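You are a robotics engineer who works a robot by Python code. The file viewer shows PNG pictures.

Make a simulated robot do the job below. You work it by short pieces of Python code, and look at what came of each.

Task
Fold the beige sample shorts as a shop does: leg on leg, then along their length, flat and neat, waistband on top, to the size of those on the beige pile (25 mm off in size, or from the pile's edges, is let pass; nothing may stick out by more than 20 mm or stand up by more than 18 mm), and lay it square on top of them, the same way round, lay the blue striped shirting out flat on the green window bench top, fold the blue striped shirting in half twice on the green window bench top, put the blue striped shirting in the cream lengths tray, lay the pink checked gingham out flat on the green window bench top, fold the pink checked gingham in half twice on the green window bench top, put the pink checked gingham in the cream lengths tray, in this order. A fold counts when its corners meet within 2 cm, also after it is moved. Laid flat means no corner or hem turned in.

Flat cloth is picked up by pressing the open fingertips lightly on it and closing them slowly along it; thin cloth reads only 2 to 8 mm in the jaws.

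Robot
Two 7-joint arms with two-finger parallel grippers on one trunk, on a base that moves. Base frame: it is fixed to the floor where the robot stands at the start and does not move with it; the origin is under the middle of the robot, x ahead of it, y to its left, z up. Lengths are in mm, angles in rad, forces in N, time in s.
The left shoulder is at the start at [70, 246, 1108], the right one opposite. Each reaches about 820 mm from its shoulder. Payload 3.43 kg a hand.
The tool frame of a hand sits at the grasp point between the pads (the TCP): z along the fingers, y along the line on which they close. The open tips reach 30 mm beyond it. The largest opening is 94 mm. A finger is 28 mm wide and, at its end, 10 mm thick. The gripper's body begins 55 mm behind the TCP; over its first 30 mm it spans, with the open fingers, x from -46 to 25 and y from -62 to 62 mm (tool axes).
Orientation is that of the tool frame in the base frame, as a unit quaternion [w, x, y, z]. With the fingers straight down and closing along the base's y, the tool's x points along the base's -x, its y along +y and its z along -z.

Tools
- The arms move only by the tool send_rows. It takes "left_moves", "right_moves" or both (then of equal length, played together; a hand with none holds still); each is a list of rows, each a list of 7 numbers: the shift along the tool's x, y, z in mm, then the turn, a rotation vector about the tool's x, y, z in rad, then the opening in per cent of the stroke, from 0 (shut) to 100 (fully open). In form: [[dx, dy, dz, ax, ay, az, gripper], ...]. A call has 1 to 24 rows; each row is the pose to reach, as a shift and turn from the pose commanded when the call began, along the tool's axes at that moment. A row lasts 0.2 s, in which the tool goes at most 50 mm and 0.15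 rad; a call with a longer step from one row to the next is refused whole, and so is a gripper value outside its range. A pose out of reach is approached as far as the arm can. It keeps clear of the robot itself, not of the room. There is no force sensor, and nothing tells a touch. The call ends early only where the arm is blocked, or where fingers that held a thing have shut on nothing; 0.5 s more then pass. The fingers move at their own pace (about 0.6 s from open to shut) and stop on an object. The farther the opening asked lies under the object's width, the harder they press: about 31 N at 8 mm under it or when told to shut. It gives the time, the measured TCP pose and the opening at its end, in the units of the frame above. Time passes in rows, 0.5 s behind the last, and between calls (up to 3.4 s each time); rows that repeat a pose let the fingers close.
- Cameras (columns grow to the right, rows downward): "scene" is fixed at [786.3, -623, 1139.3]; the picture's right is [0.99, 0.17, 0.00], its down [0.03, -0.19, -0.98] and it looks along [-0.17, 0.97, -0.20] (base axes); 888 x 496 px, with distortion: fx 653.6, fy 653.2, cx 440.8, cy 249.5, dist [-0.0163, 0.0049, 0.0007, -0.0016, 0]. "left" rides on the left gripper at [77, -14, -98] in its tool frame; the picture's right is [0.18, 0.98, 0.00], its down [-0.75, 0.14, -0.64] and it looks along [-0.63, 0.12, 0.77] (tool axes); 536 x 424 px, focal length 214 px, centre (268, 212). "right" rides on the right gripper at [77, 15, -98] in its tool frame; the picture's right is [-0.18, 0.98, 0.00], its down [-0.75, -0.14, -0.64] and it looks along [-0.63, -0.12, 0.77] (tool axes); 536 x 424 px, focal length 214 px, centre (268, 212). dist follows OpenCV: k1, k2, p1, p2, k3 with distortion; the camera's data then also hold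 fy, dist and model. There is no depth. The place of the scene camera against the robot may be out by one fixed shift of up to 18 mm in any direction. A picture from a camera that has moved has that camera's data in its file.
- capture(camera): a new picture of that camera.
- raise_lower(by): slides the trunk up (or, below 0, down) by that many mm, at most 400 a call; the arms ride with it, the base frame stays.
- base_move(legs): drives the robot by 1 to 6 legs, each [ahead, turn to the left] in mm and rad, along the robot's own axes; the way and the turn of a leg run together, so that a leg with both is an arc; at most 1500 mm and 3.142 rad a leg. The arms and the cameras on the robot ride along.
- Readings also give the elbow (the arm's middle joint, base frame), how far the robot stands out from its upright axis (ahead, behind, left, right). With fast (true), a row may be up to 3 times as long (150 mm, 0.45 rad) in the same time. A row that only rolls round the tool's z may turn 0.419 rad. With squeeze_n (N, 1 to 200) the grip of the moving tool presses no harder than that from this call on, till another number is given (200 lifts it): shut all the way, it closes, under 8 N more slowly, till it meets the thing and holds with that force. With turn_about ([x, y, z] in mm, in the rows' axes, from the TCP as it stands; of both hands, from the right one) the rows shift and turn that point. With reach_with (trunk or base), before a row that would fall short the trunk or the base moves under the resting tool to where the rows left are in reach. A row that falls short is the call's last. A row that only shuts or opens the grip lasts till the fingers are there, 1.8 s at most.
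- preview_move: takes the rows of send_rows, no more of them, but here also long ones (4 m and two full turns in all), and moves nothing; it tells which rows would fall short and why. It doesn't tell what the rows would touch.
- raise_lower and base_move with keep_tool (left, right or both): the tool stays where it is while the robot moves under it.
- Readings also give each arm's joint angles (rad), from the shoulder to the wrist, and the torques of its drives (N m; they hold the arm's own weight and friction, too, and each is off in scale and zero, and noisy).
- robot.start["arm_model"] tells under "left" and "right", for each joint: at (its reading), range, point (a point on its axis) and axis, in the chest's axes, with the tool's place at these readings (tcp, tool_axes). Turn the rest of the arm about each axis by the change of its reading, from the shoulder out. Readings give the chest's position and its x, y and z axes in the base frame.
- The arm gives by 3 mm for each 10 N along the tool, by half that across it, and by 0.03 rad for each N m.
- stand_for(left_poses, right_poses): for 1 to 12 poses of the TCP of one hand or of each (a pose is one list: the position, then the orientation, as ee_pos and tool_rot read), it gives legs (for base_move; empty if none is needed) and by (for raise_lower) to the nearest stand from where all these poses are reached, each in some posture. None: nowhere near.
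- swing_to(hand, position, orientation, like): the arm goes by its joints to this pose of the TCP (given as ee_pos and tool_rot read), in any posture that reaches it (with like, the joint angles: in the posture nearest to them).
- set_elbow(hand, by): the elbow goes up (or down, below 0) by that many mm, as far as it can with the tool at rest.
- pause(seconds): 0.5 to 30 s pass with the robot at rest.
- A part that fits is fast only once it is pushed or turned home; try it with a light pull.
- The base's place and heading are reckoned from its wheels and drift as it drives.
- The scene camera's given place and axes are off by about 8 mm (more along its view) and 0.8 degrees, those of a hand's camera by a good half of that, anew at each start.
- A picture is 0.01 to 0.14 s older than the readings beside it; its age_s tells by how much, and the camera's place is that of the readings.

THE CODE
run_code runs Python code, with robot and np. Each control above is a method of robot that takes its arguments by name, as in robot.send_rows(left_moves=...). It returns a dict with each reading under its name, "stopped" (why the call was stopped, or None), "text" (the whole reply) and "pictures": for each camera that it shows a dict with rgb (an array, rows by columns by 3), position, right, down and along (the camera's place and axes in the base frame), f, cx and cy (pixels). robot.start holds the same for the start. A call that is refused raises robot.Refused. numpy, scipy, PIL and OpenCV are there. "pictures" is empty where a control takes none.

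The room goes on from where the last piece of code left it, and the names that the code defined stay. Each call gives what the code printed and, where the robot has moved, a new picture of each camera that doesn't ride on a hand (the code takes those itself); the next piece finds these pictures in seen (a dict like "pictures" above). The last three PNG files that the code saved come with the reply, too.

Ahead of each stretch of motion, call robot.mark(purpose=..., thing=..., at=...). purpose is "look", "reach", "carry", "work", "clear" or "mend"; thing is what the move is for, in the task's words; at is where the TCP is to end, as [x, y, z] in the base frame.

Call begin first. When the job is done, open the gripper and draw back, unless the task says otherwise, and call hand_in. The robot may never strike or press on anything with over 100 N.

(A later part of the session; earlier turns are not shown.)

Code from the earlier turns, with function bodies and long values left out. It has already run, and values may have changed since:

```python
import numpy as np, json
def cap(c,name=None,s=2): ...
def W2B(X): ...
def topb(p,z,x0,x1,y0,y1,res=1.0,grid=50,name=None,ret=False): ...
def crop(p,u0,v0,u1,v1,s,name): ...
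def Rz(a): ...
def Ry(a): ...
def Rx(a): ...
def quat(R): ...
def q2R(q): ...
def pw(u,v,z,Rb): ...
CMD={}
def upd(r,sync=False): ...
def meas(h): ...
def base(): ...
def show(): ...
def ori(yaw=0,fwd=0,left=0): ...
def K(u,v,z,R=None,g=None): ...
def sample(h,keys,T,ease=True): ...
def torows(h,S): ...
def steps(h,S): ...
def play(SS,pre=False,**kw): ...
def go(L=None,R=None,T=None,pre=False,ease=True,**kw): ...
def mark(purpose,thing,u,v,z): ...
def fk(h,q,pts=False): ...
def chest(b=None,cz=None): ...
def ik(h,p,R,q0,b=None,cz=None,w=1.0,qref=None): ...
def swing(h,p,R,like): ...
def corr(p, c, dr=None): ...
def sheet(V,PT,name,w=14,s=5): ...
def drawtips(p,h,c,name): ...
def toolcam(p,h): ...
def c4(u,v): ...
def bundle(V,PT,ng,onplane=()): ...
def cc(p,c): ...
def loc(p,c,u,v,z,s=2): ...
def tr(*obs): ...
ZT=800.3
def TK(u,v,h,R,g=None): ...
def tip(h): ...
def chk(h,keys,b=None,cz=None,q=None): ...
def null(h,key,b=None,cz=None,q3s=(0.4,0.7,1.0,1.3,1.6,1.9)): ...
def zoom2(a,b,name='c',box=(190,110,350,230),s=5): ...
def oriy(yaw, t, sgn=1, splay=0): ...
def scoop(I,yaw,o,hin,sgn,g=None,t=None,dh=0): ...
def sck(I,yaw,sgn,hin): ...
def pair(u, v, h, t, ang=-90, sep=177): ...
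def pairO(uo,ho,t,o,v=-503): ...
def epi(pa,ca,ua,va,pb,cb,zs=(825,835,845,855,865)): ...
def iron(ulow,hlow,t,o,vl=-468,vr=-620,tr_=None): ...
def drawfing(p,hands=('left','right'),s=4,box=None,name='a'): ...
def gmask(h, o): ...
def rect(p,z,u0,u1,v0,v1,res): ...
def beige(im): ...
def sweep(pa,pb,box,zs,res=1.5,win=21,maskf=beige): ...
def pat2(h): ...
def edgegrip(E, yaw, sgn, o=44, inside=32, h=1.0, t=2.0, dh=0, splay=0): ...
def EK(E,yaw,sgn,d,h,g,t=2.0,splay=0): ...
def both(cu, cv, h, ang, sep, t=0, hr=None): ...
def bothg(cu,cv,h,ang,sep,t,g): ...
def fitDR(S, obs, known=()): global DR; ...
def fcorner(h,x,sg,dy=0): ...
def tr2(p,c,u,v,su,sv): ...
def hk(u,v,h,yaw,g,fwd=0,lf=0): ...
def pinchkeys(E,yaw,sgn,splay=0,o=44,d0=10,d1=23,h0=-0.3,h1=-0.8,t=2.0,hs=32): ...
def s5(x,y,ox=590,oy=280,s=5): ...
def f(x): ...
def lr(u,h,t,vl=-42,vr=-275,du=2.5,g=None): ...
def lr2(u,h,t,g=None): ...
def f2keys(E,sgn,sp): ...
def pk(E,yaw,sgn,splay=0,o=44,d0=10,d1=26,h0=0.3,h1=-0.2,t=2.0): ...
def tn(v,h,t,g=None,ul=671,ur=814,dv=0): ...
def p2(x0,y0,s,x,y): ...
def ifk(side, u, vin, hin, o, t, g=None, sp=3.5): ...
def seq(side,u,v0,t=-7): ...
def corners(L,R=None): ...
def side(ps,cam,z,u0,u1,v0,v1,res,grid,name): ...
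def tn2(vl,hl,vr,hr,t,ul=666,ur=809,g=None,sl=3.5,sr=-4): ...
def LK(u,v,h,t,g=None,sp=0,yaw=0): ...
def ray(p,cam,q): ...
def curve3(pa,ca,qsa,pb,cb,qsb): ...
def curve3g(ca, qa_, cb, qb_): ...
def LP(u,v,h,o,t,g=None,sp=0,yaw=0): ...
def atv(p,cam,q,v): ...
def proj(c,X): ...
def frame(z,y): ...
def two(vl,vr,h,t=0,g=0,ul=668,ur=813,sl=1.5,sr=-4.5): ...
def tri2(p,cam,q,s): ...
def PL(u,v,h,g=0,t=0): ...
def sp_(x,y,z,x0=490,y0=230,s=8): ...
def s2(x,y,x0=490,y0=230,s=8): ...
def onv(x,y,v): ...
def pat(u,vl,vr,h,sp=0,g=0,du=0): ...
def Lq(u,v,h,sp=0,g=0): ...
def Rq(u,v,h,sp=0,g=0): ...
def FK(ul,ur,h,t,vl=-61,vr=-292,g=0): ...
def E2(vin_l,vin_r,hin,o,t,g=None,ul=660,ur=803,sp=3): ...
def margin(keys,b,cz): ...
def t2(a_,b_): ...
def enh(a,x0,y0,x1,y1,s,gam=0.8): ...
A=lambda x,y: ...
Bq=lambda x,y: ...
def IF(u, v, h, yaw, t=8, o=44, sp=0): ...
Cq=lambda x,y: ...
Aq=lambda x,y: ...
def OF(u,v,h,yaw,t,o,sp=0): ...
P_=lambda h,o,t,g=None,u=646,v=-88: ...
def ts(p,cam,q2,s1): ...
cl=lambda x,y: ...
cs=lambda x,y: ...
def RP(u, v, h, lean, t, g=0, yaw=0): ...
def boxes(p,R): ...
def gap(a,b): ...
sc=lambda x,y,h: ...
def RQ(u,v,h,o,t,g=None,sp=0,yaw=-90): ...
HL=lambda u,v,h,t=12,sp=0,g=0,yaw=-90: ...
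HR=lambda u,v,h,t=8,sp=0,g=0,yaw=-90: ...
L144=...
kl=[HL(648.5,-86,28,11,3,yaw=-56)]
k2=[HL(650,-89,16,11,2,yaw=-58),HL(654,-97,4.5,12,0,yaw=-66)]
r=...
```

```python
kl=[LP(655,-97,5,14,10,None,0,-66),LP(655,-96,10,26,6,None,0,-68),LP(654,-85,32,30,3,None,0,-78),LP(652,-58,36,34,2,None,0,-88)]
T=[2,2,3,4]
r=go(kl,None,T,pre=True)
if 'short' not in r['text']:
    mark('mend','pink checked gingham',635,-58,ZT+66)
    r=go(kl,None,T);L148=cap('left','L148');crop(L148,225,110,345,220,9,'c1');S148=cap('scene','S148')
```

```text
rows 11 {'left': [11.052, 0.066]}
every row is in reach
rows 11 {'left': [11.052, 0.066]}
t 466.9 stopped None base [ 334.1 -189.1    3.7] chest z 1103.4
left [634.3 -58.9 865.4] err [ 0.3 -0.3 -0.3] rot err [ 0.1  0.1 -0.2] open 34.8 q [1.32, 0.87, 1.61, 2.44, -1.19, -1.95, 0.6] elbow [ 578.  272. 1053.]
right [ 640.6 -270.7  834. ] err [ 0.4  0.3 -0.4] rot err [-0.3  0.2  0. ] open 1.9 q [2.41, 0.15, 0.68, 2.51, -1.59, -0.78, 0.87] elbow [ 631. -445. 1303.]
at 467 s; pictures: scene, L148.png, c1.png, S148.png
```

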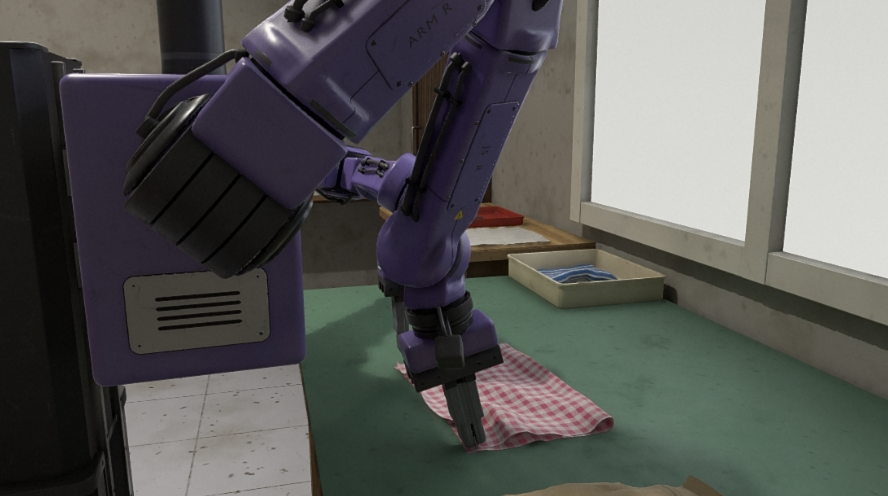

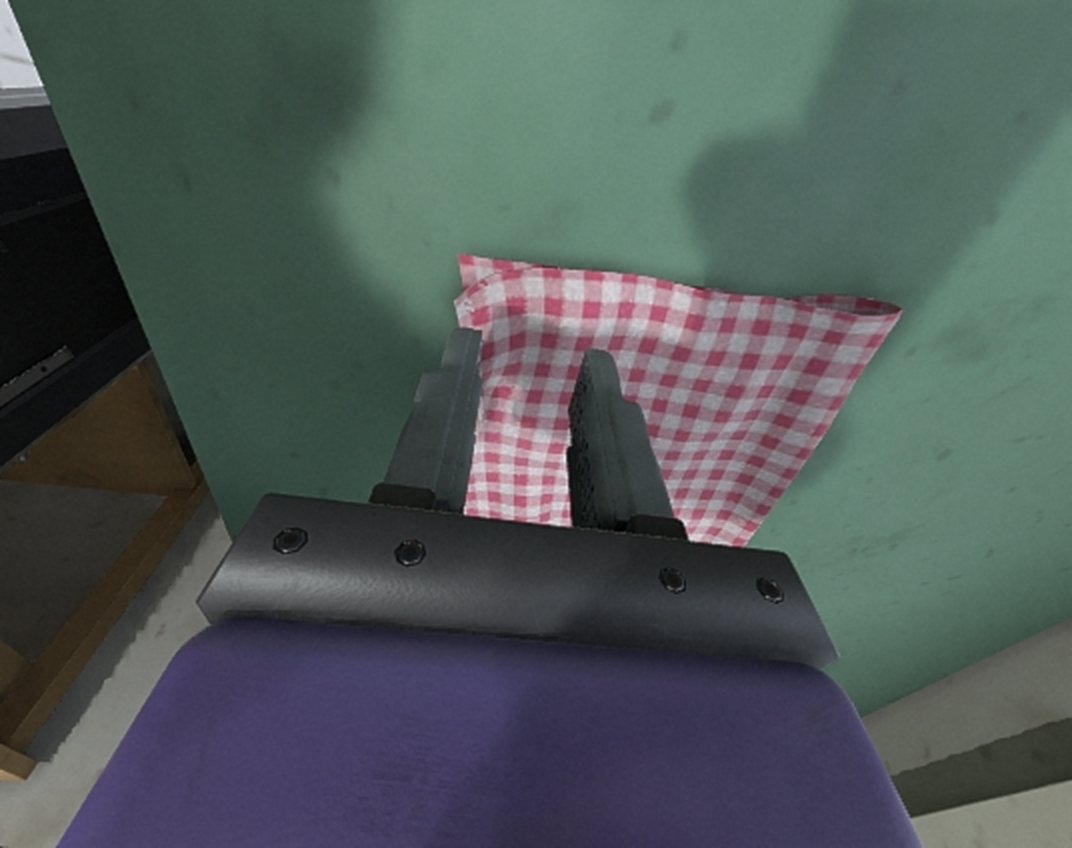

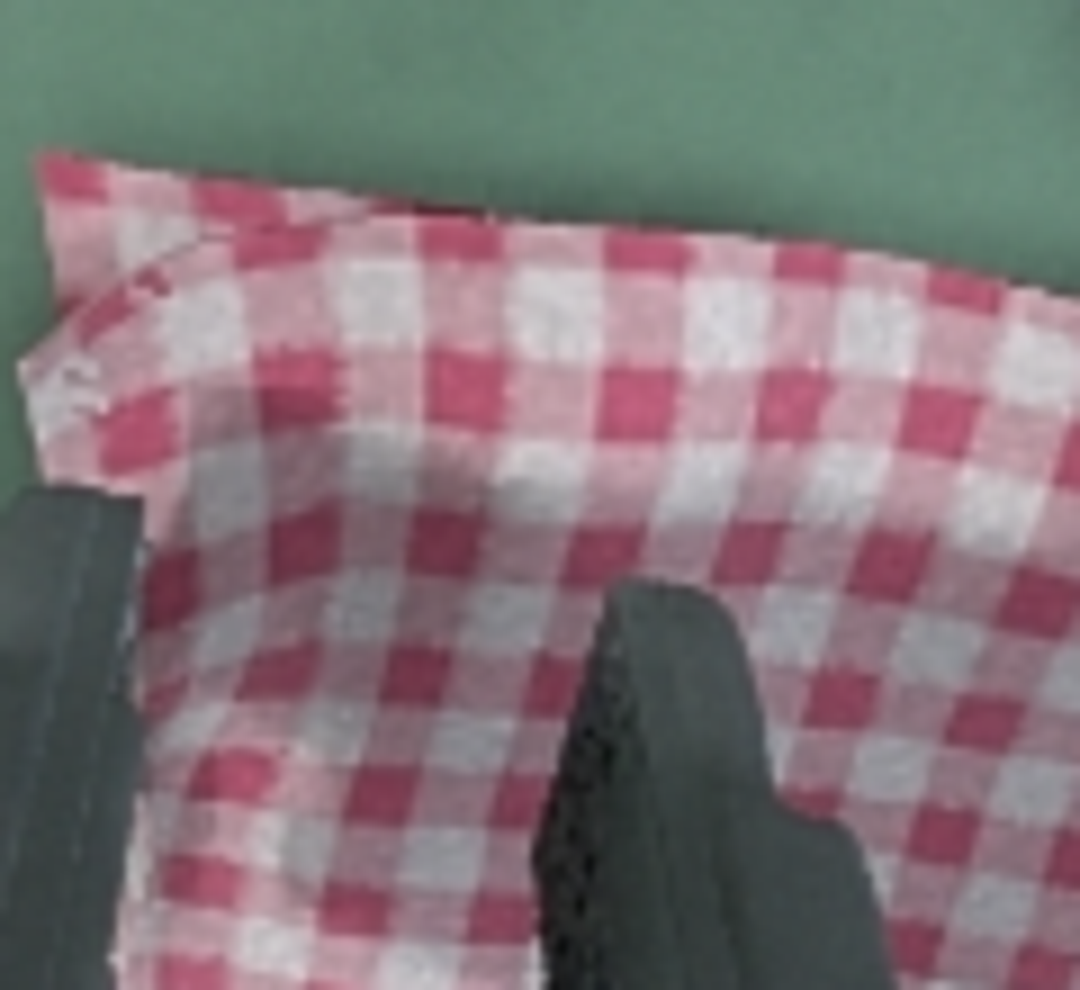

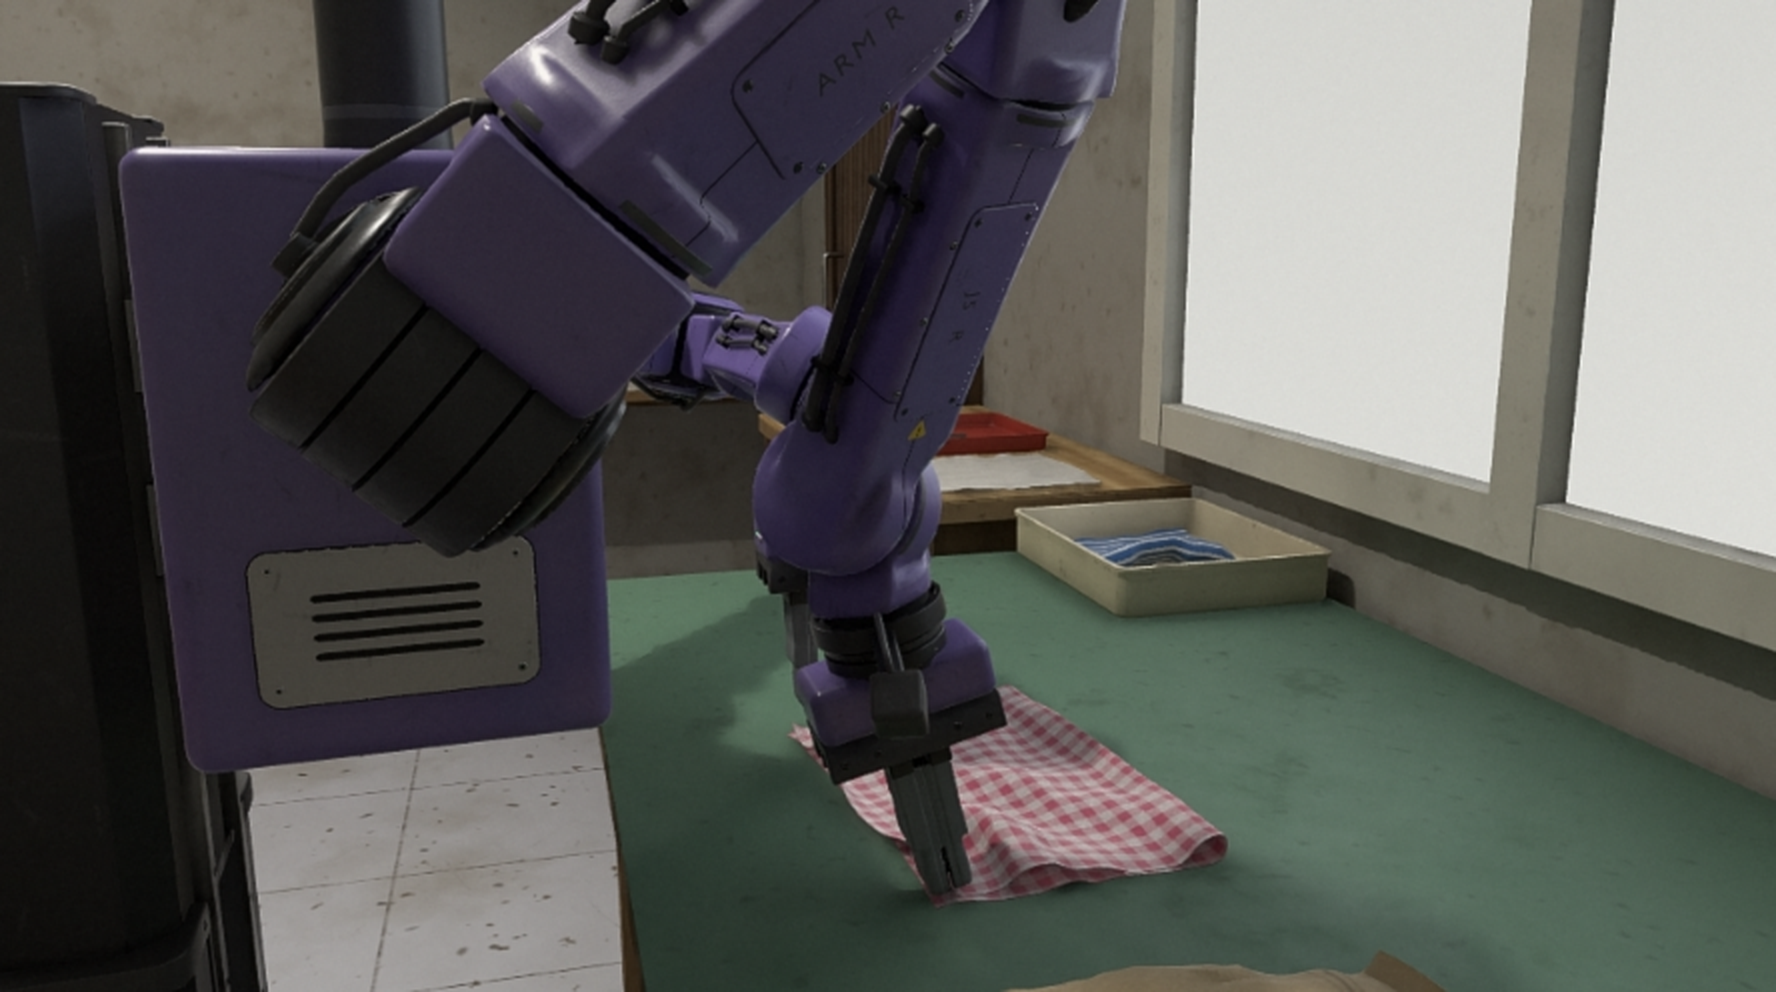

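```python
R148=cap('right','R148');crop(S148,385,345,440,400,16,'c3')
print('NL',loc(L148,'left',458,254,ZT+2),loc(L148,'left',458,254,ZT+10),'tip',[loc(L148,'left',454,302,ZT+h) for h in (2,8,14)],'apexL',loc(L148,'left',901,310,ZT+6))
topb(cc(L148,'left'),ZT+4,590,830,-170,10,0.25,20,'tL')
```

```text
NL [604.2 -34.5 802.3] [604.8 -31.7 810.3] tip [array([604.6, -53.7, 802.3]), array([605. , -50.9, 808.3]), array([605.4, -48. , 814.3])] apexL [784.1 -18.6 806.3]
at 467 s; pictures: R148.png, c3.png, tL.png
```

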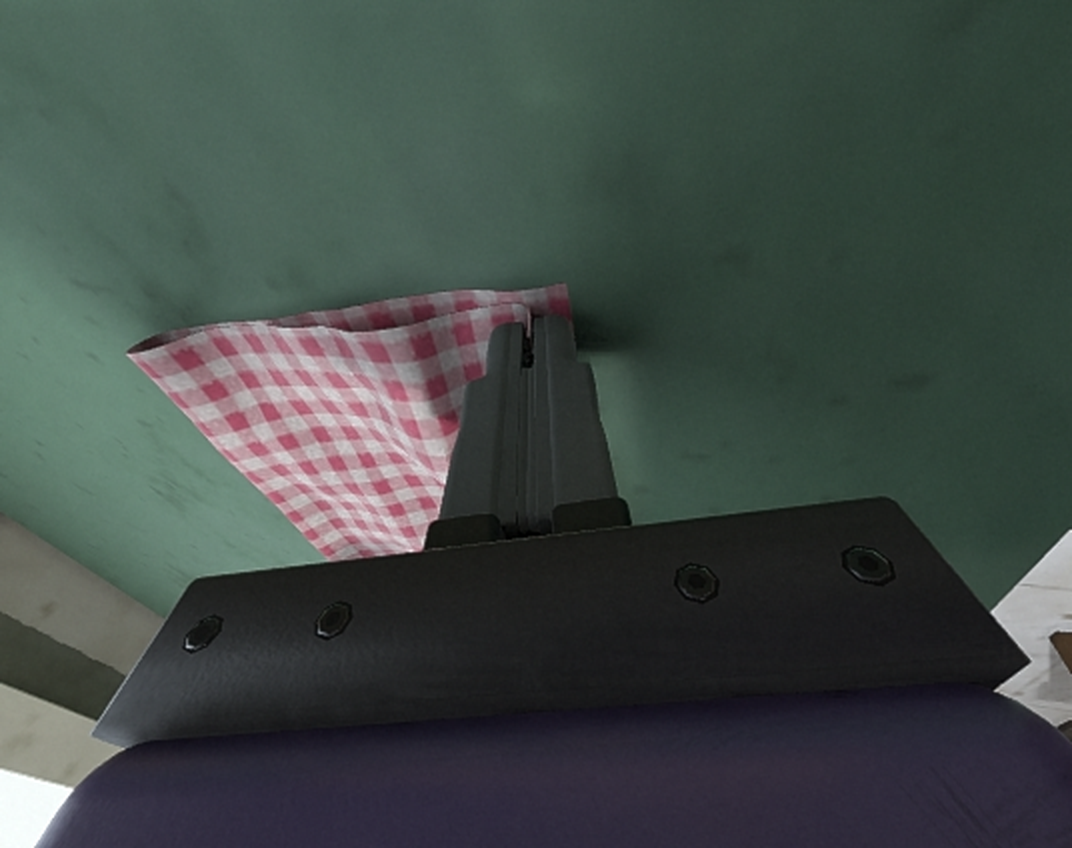

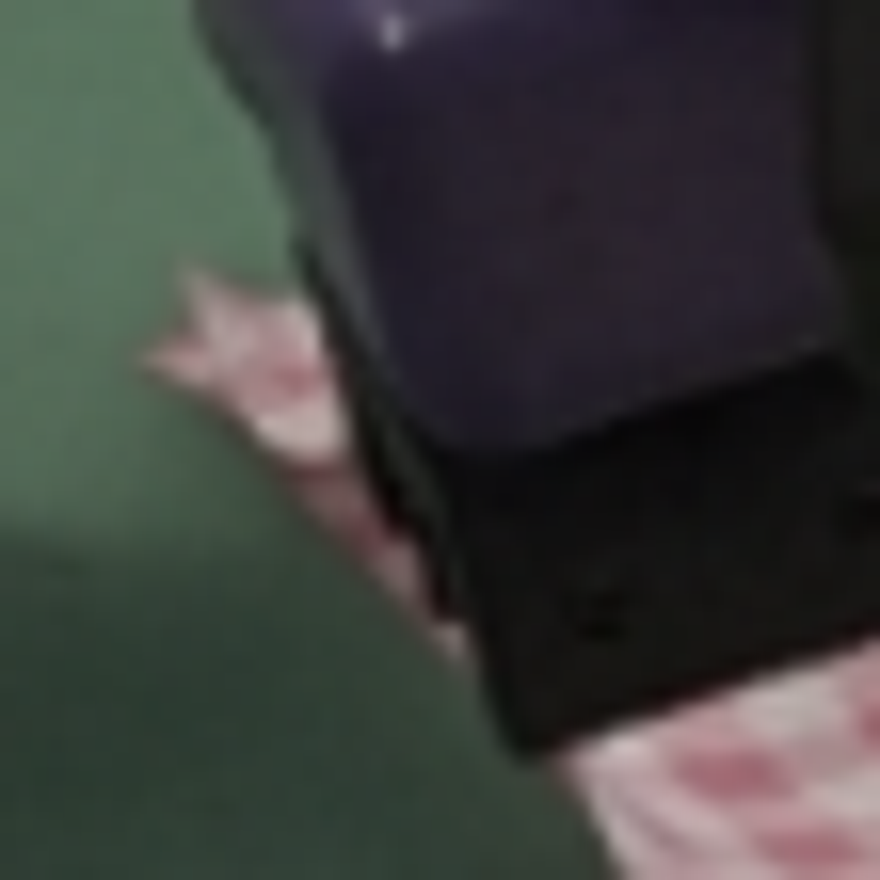

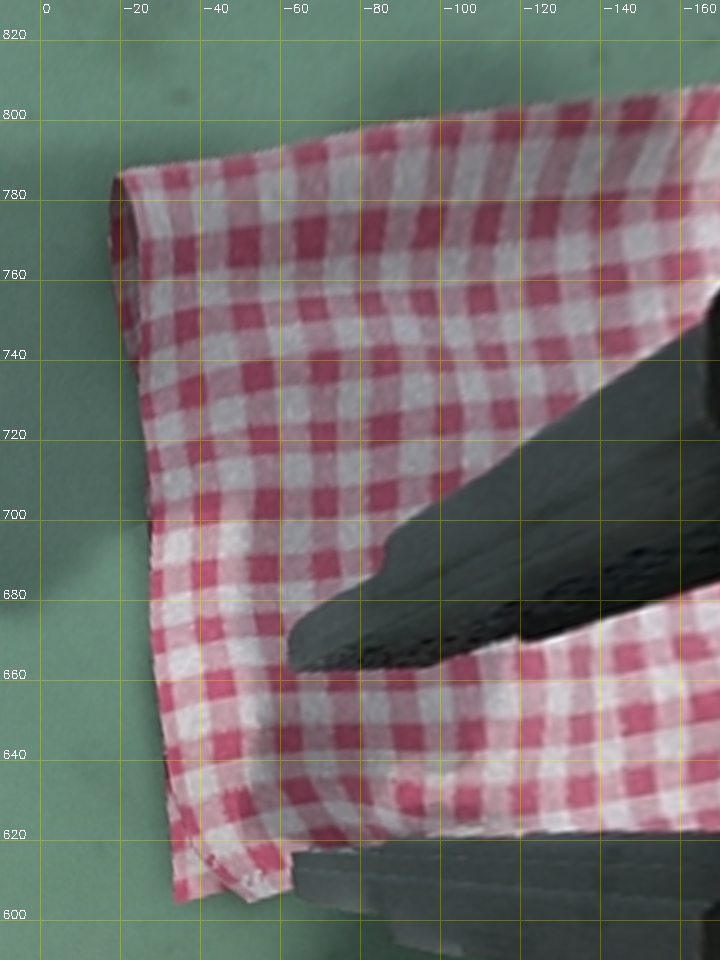

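```python
print('tip',ts(L148,'left',(454,302),(385+180/16,345+266/16)),'NL',ts(L148,'left',(458,254),(385+135/16,345+360/16)))
kr=[RQ(649,-271,6.5,9,7),RQ(647,-271,4.8,19,0),RQ(635,-272,3.8,24,-3),RQ(640,-270,24,28,-2),RQ(680,-255,60,36,0,yaw=-80)]
T=[2,2,3,2,4]
r=go(None,kr,T,pre=True)
if 'short' not in r['text']:
    mark('clear','pink checked gingham',662,-258,ZT+90)
    r=go(None,kr,T);R149=cap('right','R149');S149=cap('scene','S149')
def Y2(pl,pr,h,t,g,yaw=5,sp=1,hr=None): return TK(*pl,h,oriy(yaw,t,1,sp),g),TK(*pr,h if hr is None else hr,oriy(yaw,t,-1,-sp),g)
keys=[Y2((616,-36),(770,-23),30,-3,36),Y2((616,-36),(770,-23),2,-3,36),Y2((632,-160),(786,-150),120,8,0),Y2((647,-268),(801,-260),14,28,0),Y2((650,-290),(804,-280),50,18,20)]
for u0,v0,a in ((334,-189,3.7),(310,-190,3.7),(310,-191,6),(300,-191,5),(290,-192,3.7),(290,-192,6)):
    for cz in (1104,1160): print(u0,a,cz,margin(keys,(u0,v0,a),cz))
```

```text
tip (array([605. , -47.5,  14.9]), [0.5, 0.5]) NL (array([603.4, -34.6,   1.4]), [0.8, 0.8])
rows 13 {'right': [15.555, 0.069]}
every row is in reach
rows 13 {'right': [15.555, 0.069]}
t 470.3 stopped None base [ 334.  -189.1    3.7] chest z 1103.4
left [634.4 -58.7 865.4] err [ 0.4 -0.1 -0.3] rot err [ 0.1 -0.1 -0.2] open 34.8 q [1.32, 0.86, 1.61, 2.44, -1.19, -1.95, 0.6] elbow [ 578.  272. 1053.]
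right [ 662.  -258.2  890.6] err [-0.3 -0.   0.3] rot err [-0.2  0.3  0. ] open 36.7 q [2.4, 0.42, 0.8, 2.34, -0.89, -1.01, 0.05] elbow [ 626. -517. 1290.]
334 3.7 1104 [([14, 7, 0, 0, 0], [0.03, 0.03, 0.37, 0.03, 0.12]), ([0, 0, 0, 0, 0], [0.17, 0.15, 0.78, 0.61, 0.58])]
334 3.7 1160 [([0, 0, 0, 0, 0], [0.04, 0.08, 0.36, 0.03, 0.12]), ([0, 0, 0, 0, 0], [0.13, 0.11, 0.75, 0.68, 0.62])]
310 3.7 1104 [([0, 0, 0, 0, 0], [0.05, 0.08, 0.43, 0.03, 0.13]), ([0, 0, 0, 0, 0], [0.14, 0.13, 0.75, 0.71, 0.68])]
310 3.7 1160 [([0, 0, 0, 0, 0], [0.11, 0.15, 0.43, 0.03, 0.12]), ([0, 0, 0, 0, 0], [0.11, 0.08, 0.73, 0.78, 0.72])]
310 6 1104 [([0, 0, 0, 0, 0], [0.09, 0.11, 0.46, 0.03, 0.1]), ([0, 0, 0, 0, 0], [0.2, 0.19, 0.81, 0.66, 0.64])]
310 6 1160 [([0, 0, 0, 0, 0], [0.14, 0.19, 0.46, 0.03, 0.1]), ([0, 0, 0, 0, 0], [0.16, 0.14, 0.78, 0.74, 0.68])]
300 5 1104 [([0, 0, 0, 0, 0], [0.1, 0.13, 0.48, 0.03, 0.11]), ([0, 0, 0, 0, 0], [0.16, 0.15, 0.77, 0.73, 0.7])]
300 5 1160 [([0, 0, 0, 0, 0], [0.16, 0.2, 0.47, 0.03, 0.11]), ([0, 0, 0, 0, 0], [0.13, 0.1, 0.75, 0.79, 0.74])]
290 3.7 1104 [([0, 0, 0, 0, 0], [0.12, 0.14, 0.48, 0.04, 0.13]), ([0, 0, 0, 0, 0], [0.11, 0.09, 0.72, 0.8, 0.77])]
290 3.7 1160 [([0, 0, 0, 0, 0], [0.17, 0.21, 0.48, 0.03, 0.12]), ([0, 0, 0, 0, 0], [0.07, 0.04, 0.7, 0.77, 0.81])]
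290 6 1104 [([0, 0, 0, 0, 0], [0.15, 0.18, 0.52, 0.03, 0.1]), ([0, 0, 0, 0, 0], [0.18, 0.16, 0.78, 0.75, 0.73])]
290 6 1160 [([0, 0, 0, 0, 0], [0.21, 0.25, 0.52, 0.03, 0.1]), ([0, 0, 0, 0, 0], [0.14, 0.12, 0.76, 0.78, 0.77])]
at 470 s; pictures: scene, R149.png, S149.png
```

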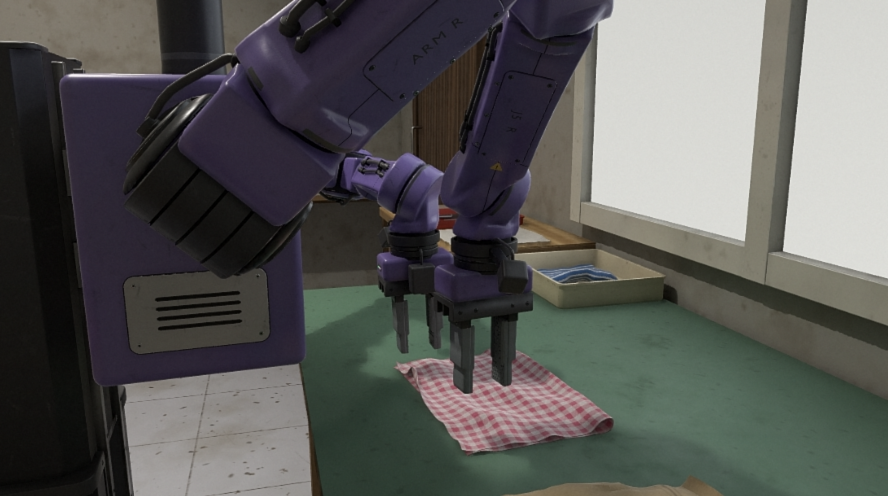

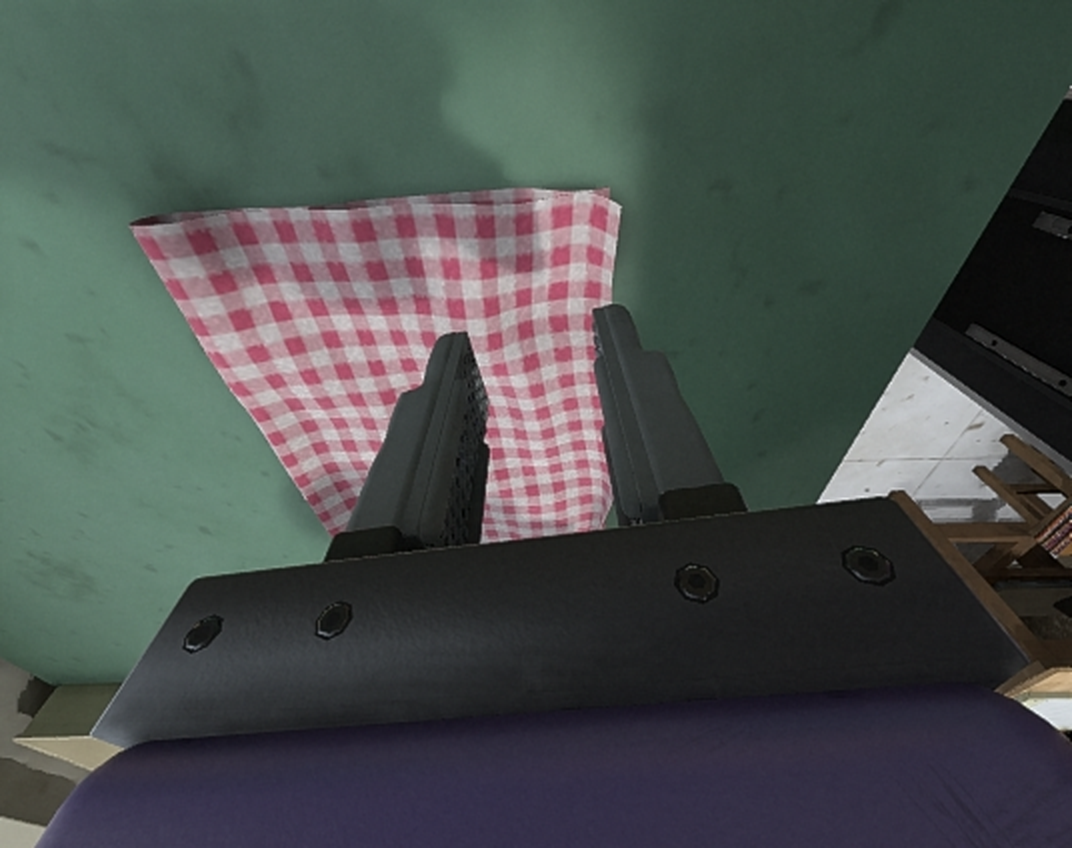

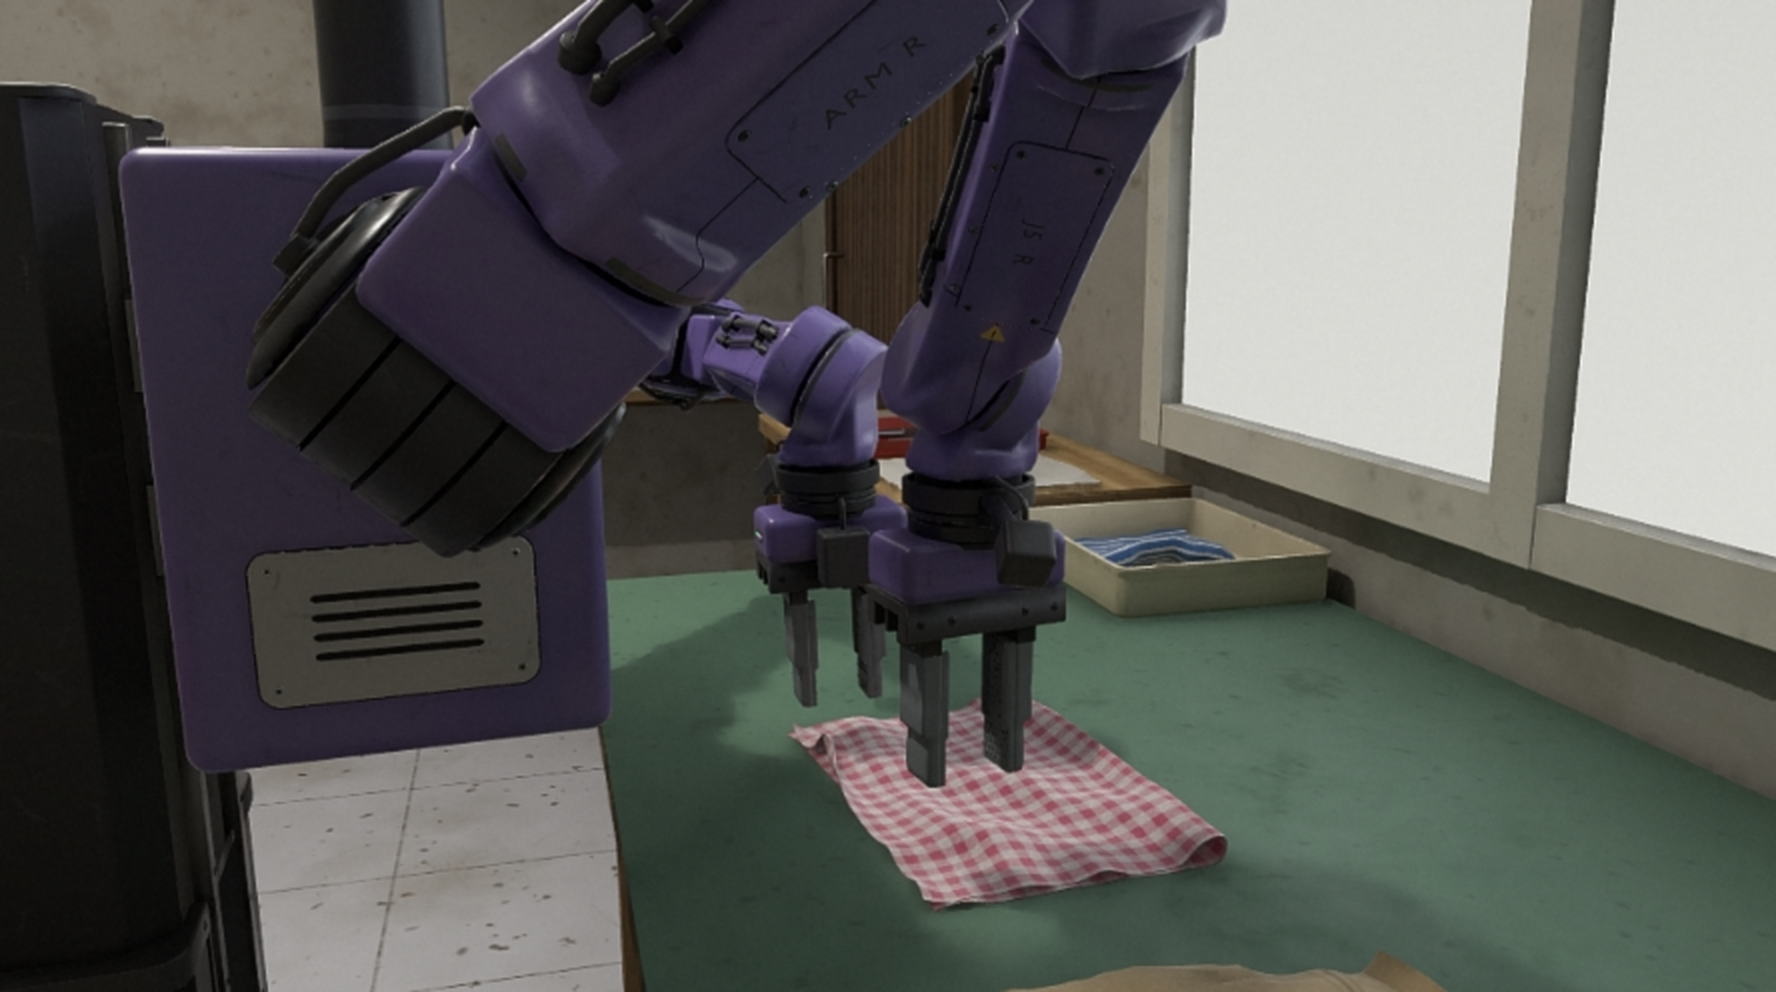

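```python
acc=np.mean([robot.capture(camera='scene')['pictures']['scene']['rgb'].astype(float) for i in range(5)],0)
enh(acc,388,348,458,408,16).save('c3.png')
print('NR',ts(R149,'right',(609,187),(466,455)),loc(R149,'right',609,187,ZT+1),'FR',ts(R149,'right',(621,206),(459.5,449.5)),'apexR',ts(R149,'right',(130,226),(613.5,422)))
topb(cc(R149,'right'),ZT+4,600,840,-310,-130,0.25,20,'tR');crop(S149,440,410,630,465,6,'c2')
```

```text
NR (array([ 634.1, -293.5,   -1.5]), [0.3, 0.3]) [ 634.7 -294.   801.3] FR (array([ 629.1, -287.6,    2.3]), [0.8, 0.8]) apexR (array([ 811.7, -283.9,    8.3]), [0.7, 0.7])
at 470 s; pictures: c3.png, tR.png, c2.png
```

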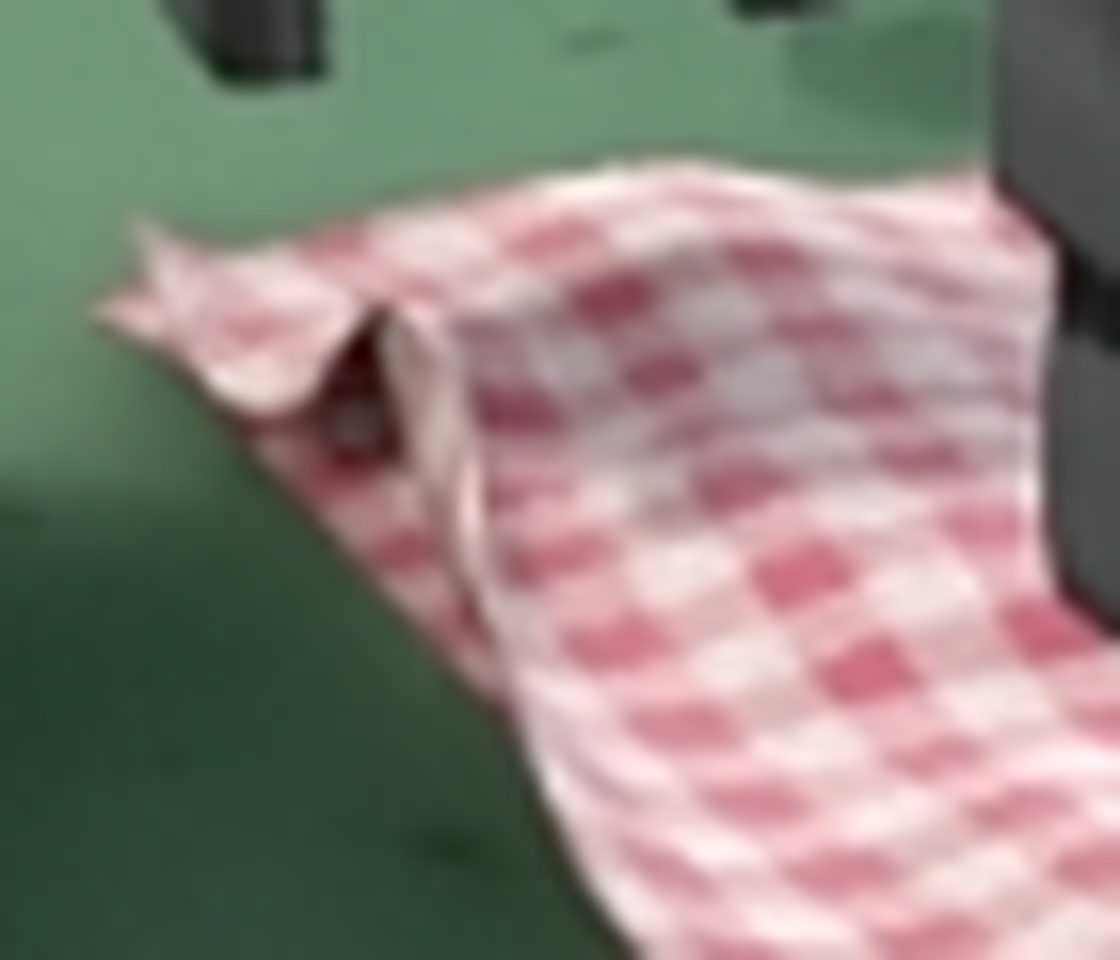

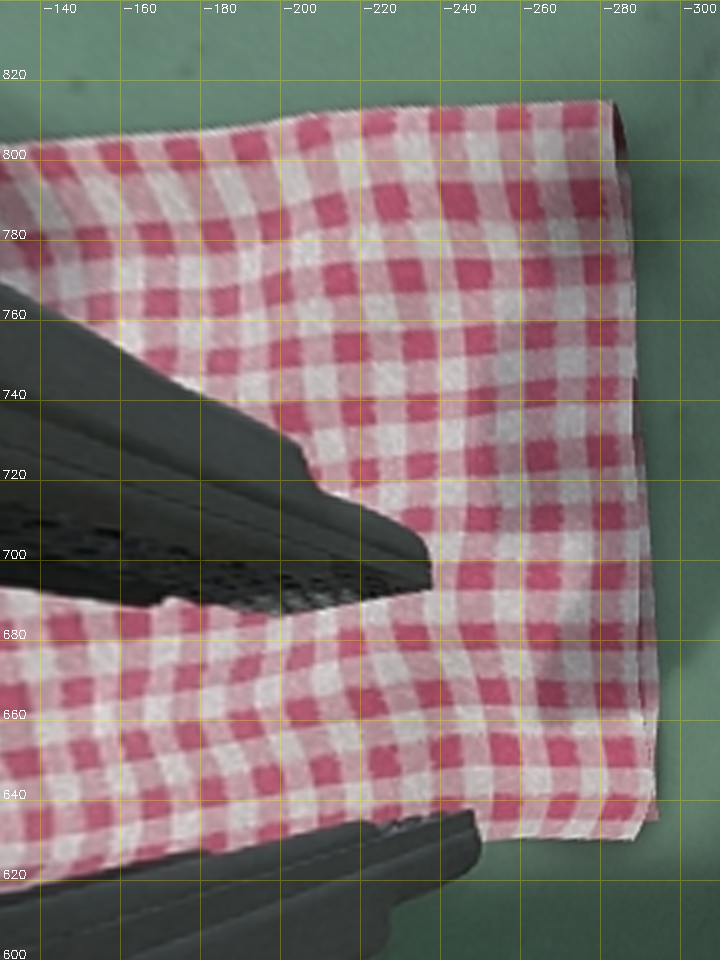

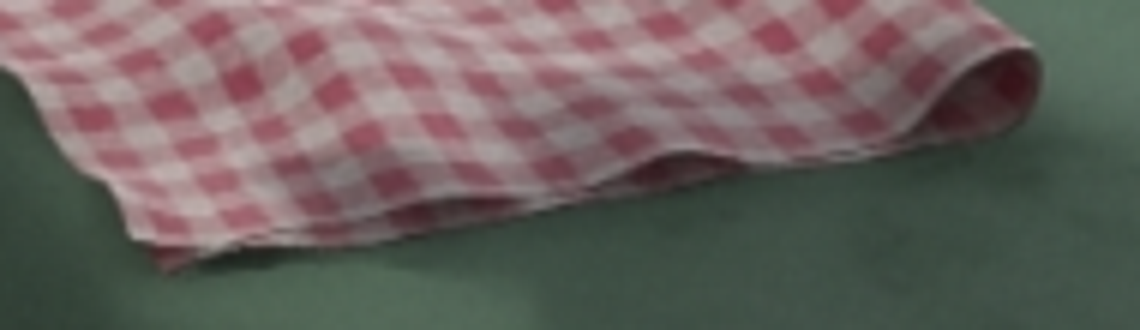

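```python
mark('reach','pink checked gingham',615,-36,ZT+60)
r=robot.base_move(legs=[[-33,0.02]]);upd(r,True);print(r['stopped'],base(),tip('left'),tip('right'))
for h in CMD: CMD[h][2]=36/94*100
def PIN(side,u,v,hin,o,t,g=None,yaw=5,sp=0):
    # inner (-v) pad edge at (u,v,hin); t>0 lowers the outer (+v) finger
    R=oriy(yaw,-t,1,sp) if side=='L' else oriy(yaw,-t,-1,-sp)
    y=Rz(yaw)@Rx(-t)@np.array([0,1.,0]);m=np.array([u,v,hin])+o/2*y
    return TK(*m,R,o if g is None else g)
kl=[TK(608,-46,44,oriy(-42,0,1,0),34),TK(613,-38,40,oriy(-2,-2,1,0),32),PIN('L',615,-52,32,30,3.3)]
kr=[TK(730,-165,68,oriy(-38,-1,-1,0),34),TK(768,-50,48,oriy(0,-2,-1,0),32),PIN('R',771,-39,32,30,3.3)]
T=[7,6,3]
Ls=sample('left',kl,T);Rs=sample('right',kr,T);print([gap(a,b) for a,b in zip(Ls,Rs)],steps('left',Ls),steps('right',Rs))
r=go(kl,kr,T,pre=True)
if 'short' not in r['text'] and max(steps('left',Ls)[1],steps('right',Rs)[1])<0.15:
    r=go(kl,kr,T);L150=cap('left','L150');R150=cap('right','R150');S150=cap('scene','S150')
```

```text
None [ 301.12892196 -192.49979833    4.71355177] [600.5 -55.5  35.3] [ 630.8 -254.4   60.1]
[97, 91, 86, 82, 79, 76, 73, 68, 63, 60, 58, 58, 59, 59, 60, 61] (np.float64(3.8024973853409416), 0.13463756552837014) (np.float64(23.65598520464044), 0.13139460608591433)
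rows 16 {'left': [3.802, 0.135], 'right': [23.656, 0.131]}
every row is in reach
rows 16 {'left': [3.802, 0.135], 'right': [23.656, 0.131]}
t 475.7 stopped None base [ 301.1 -192.5    4.7] chest z 1102.5
left [614.  -35.1 861.4] err [0.5 0.3 0. ] rot err [0.2 0.  0.1] open 31.9 q [1.47, 0.98, 1.48, 2.42, -1.2, -1.74, 1.99] elbow [ 516.  295. 1081.]
right [770.1 -22.2 860.8] err [ 0.5  0.1 -0.6] rot err [-0.2  0.4  0.1] open 30.8 q [1.73, -0.24, 1.18, 1.05, -0.74, -1.6, -1.46] elbow [ 656. -315. 1136.]
at 476 s; pictures: scene, L150.png, R150.png, S150.png
```

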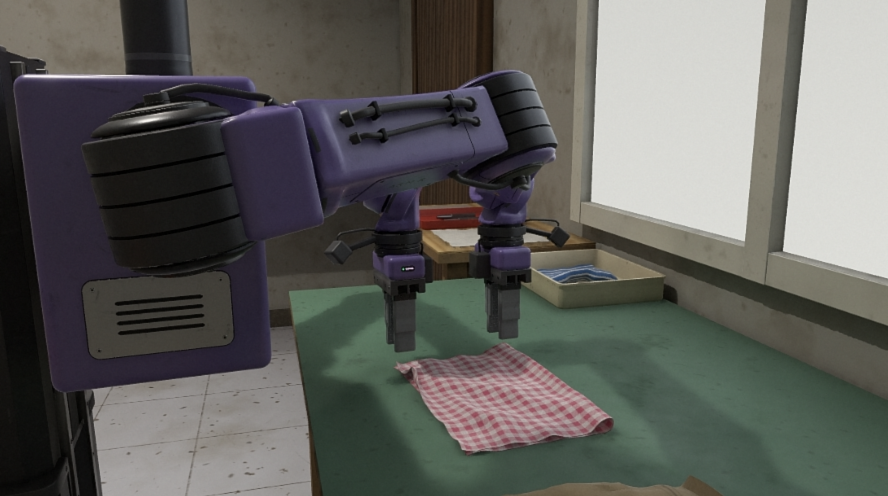

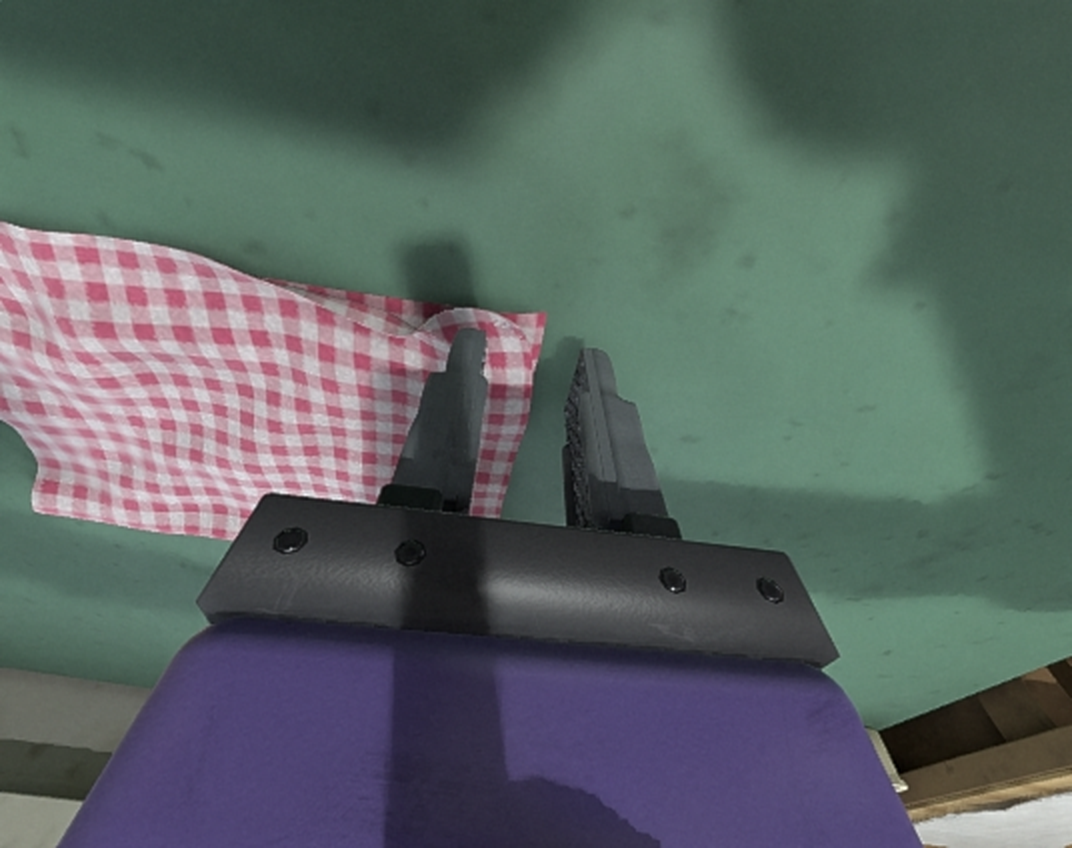

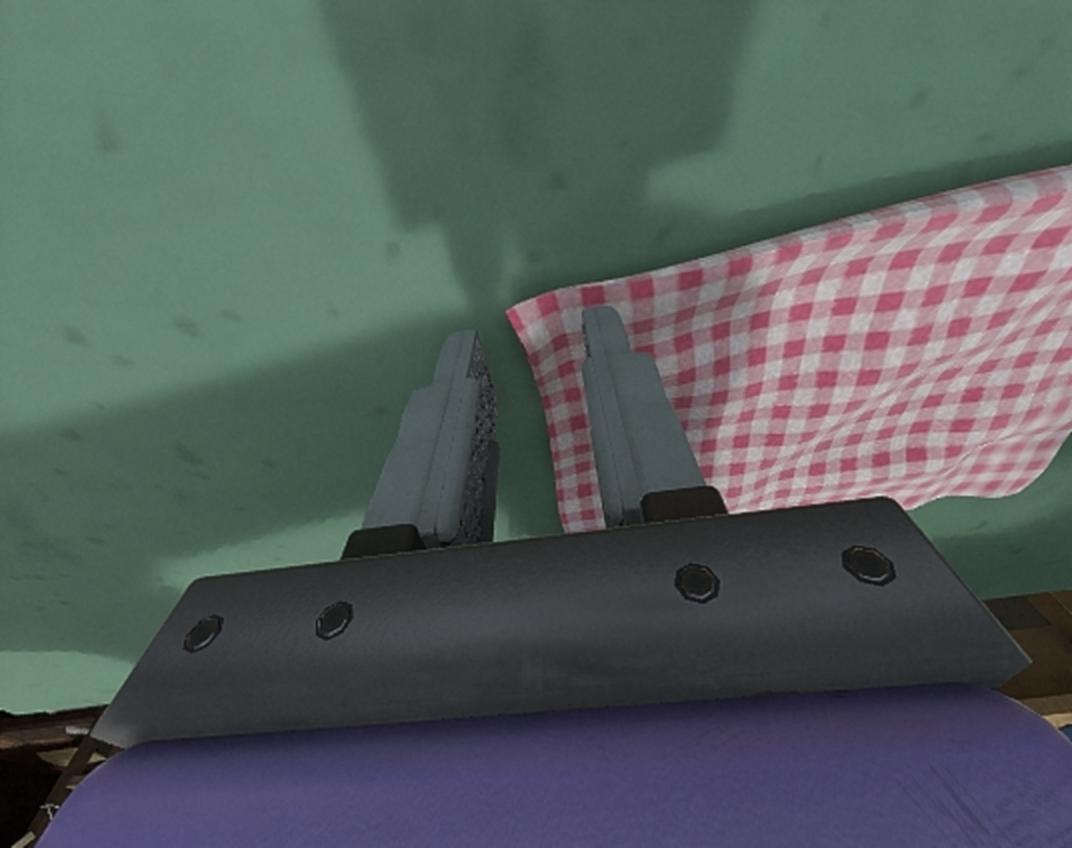

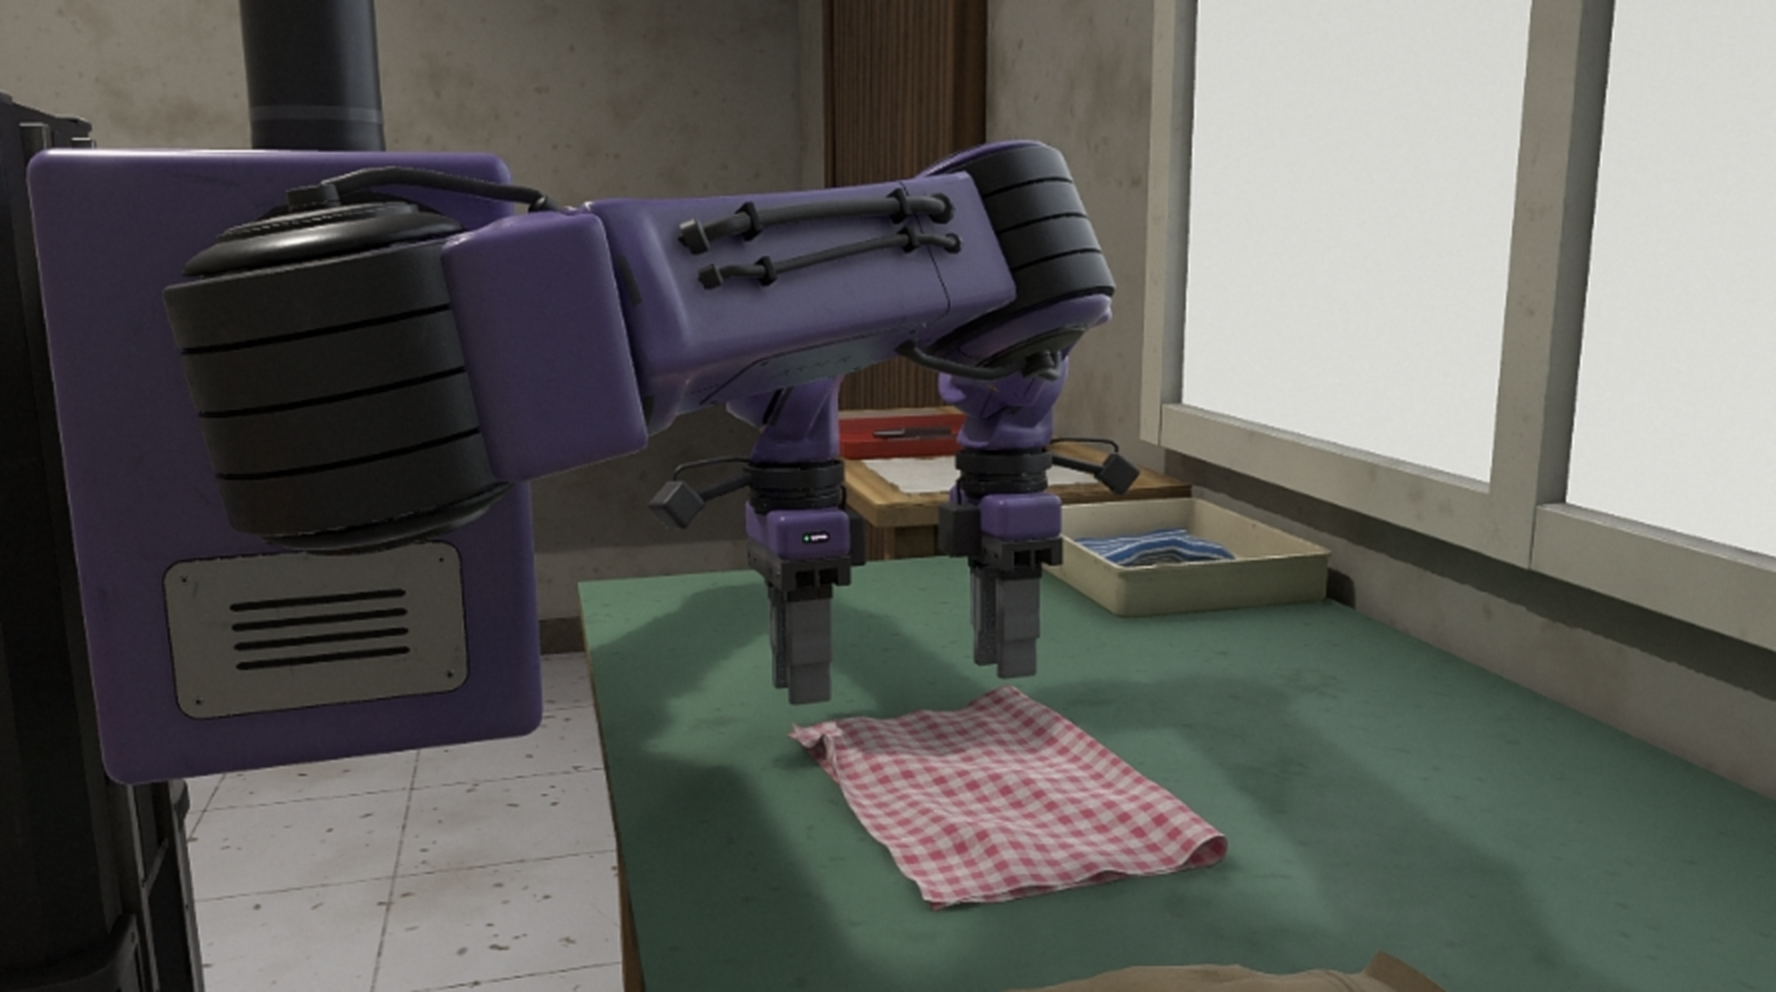

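```python
print(base(), tip('left') if True else '')
```

```text
[ 301.12892196 -192.49979833    4.71355177] [614.2 -36.7  31.1]
at 476 s; pictures: none, as the robot has not moved
```

```python
L151=cap('left','L');R151=cap('right','R');S151=cap('scene','S')
print(tip('left'),tip('right'),CMD['left'][2],CMD['right'][2])
```

```text
[614.2 -36.7  31.1] [770.  -24.   30.6] 31.914893617021278 31.914893617021278
at 476 s; pictures: L.png, R.png, S.png
```

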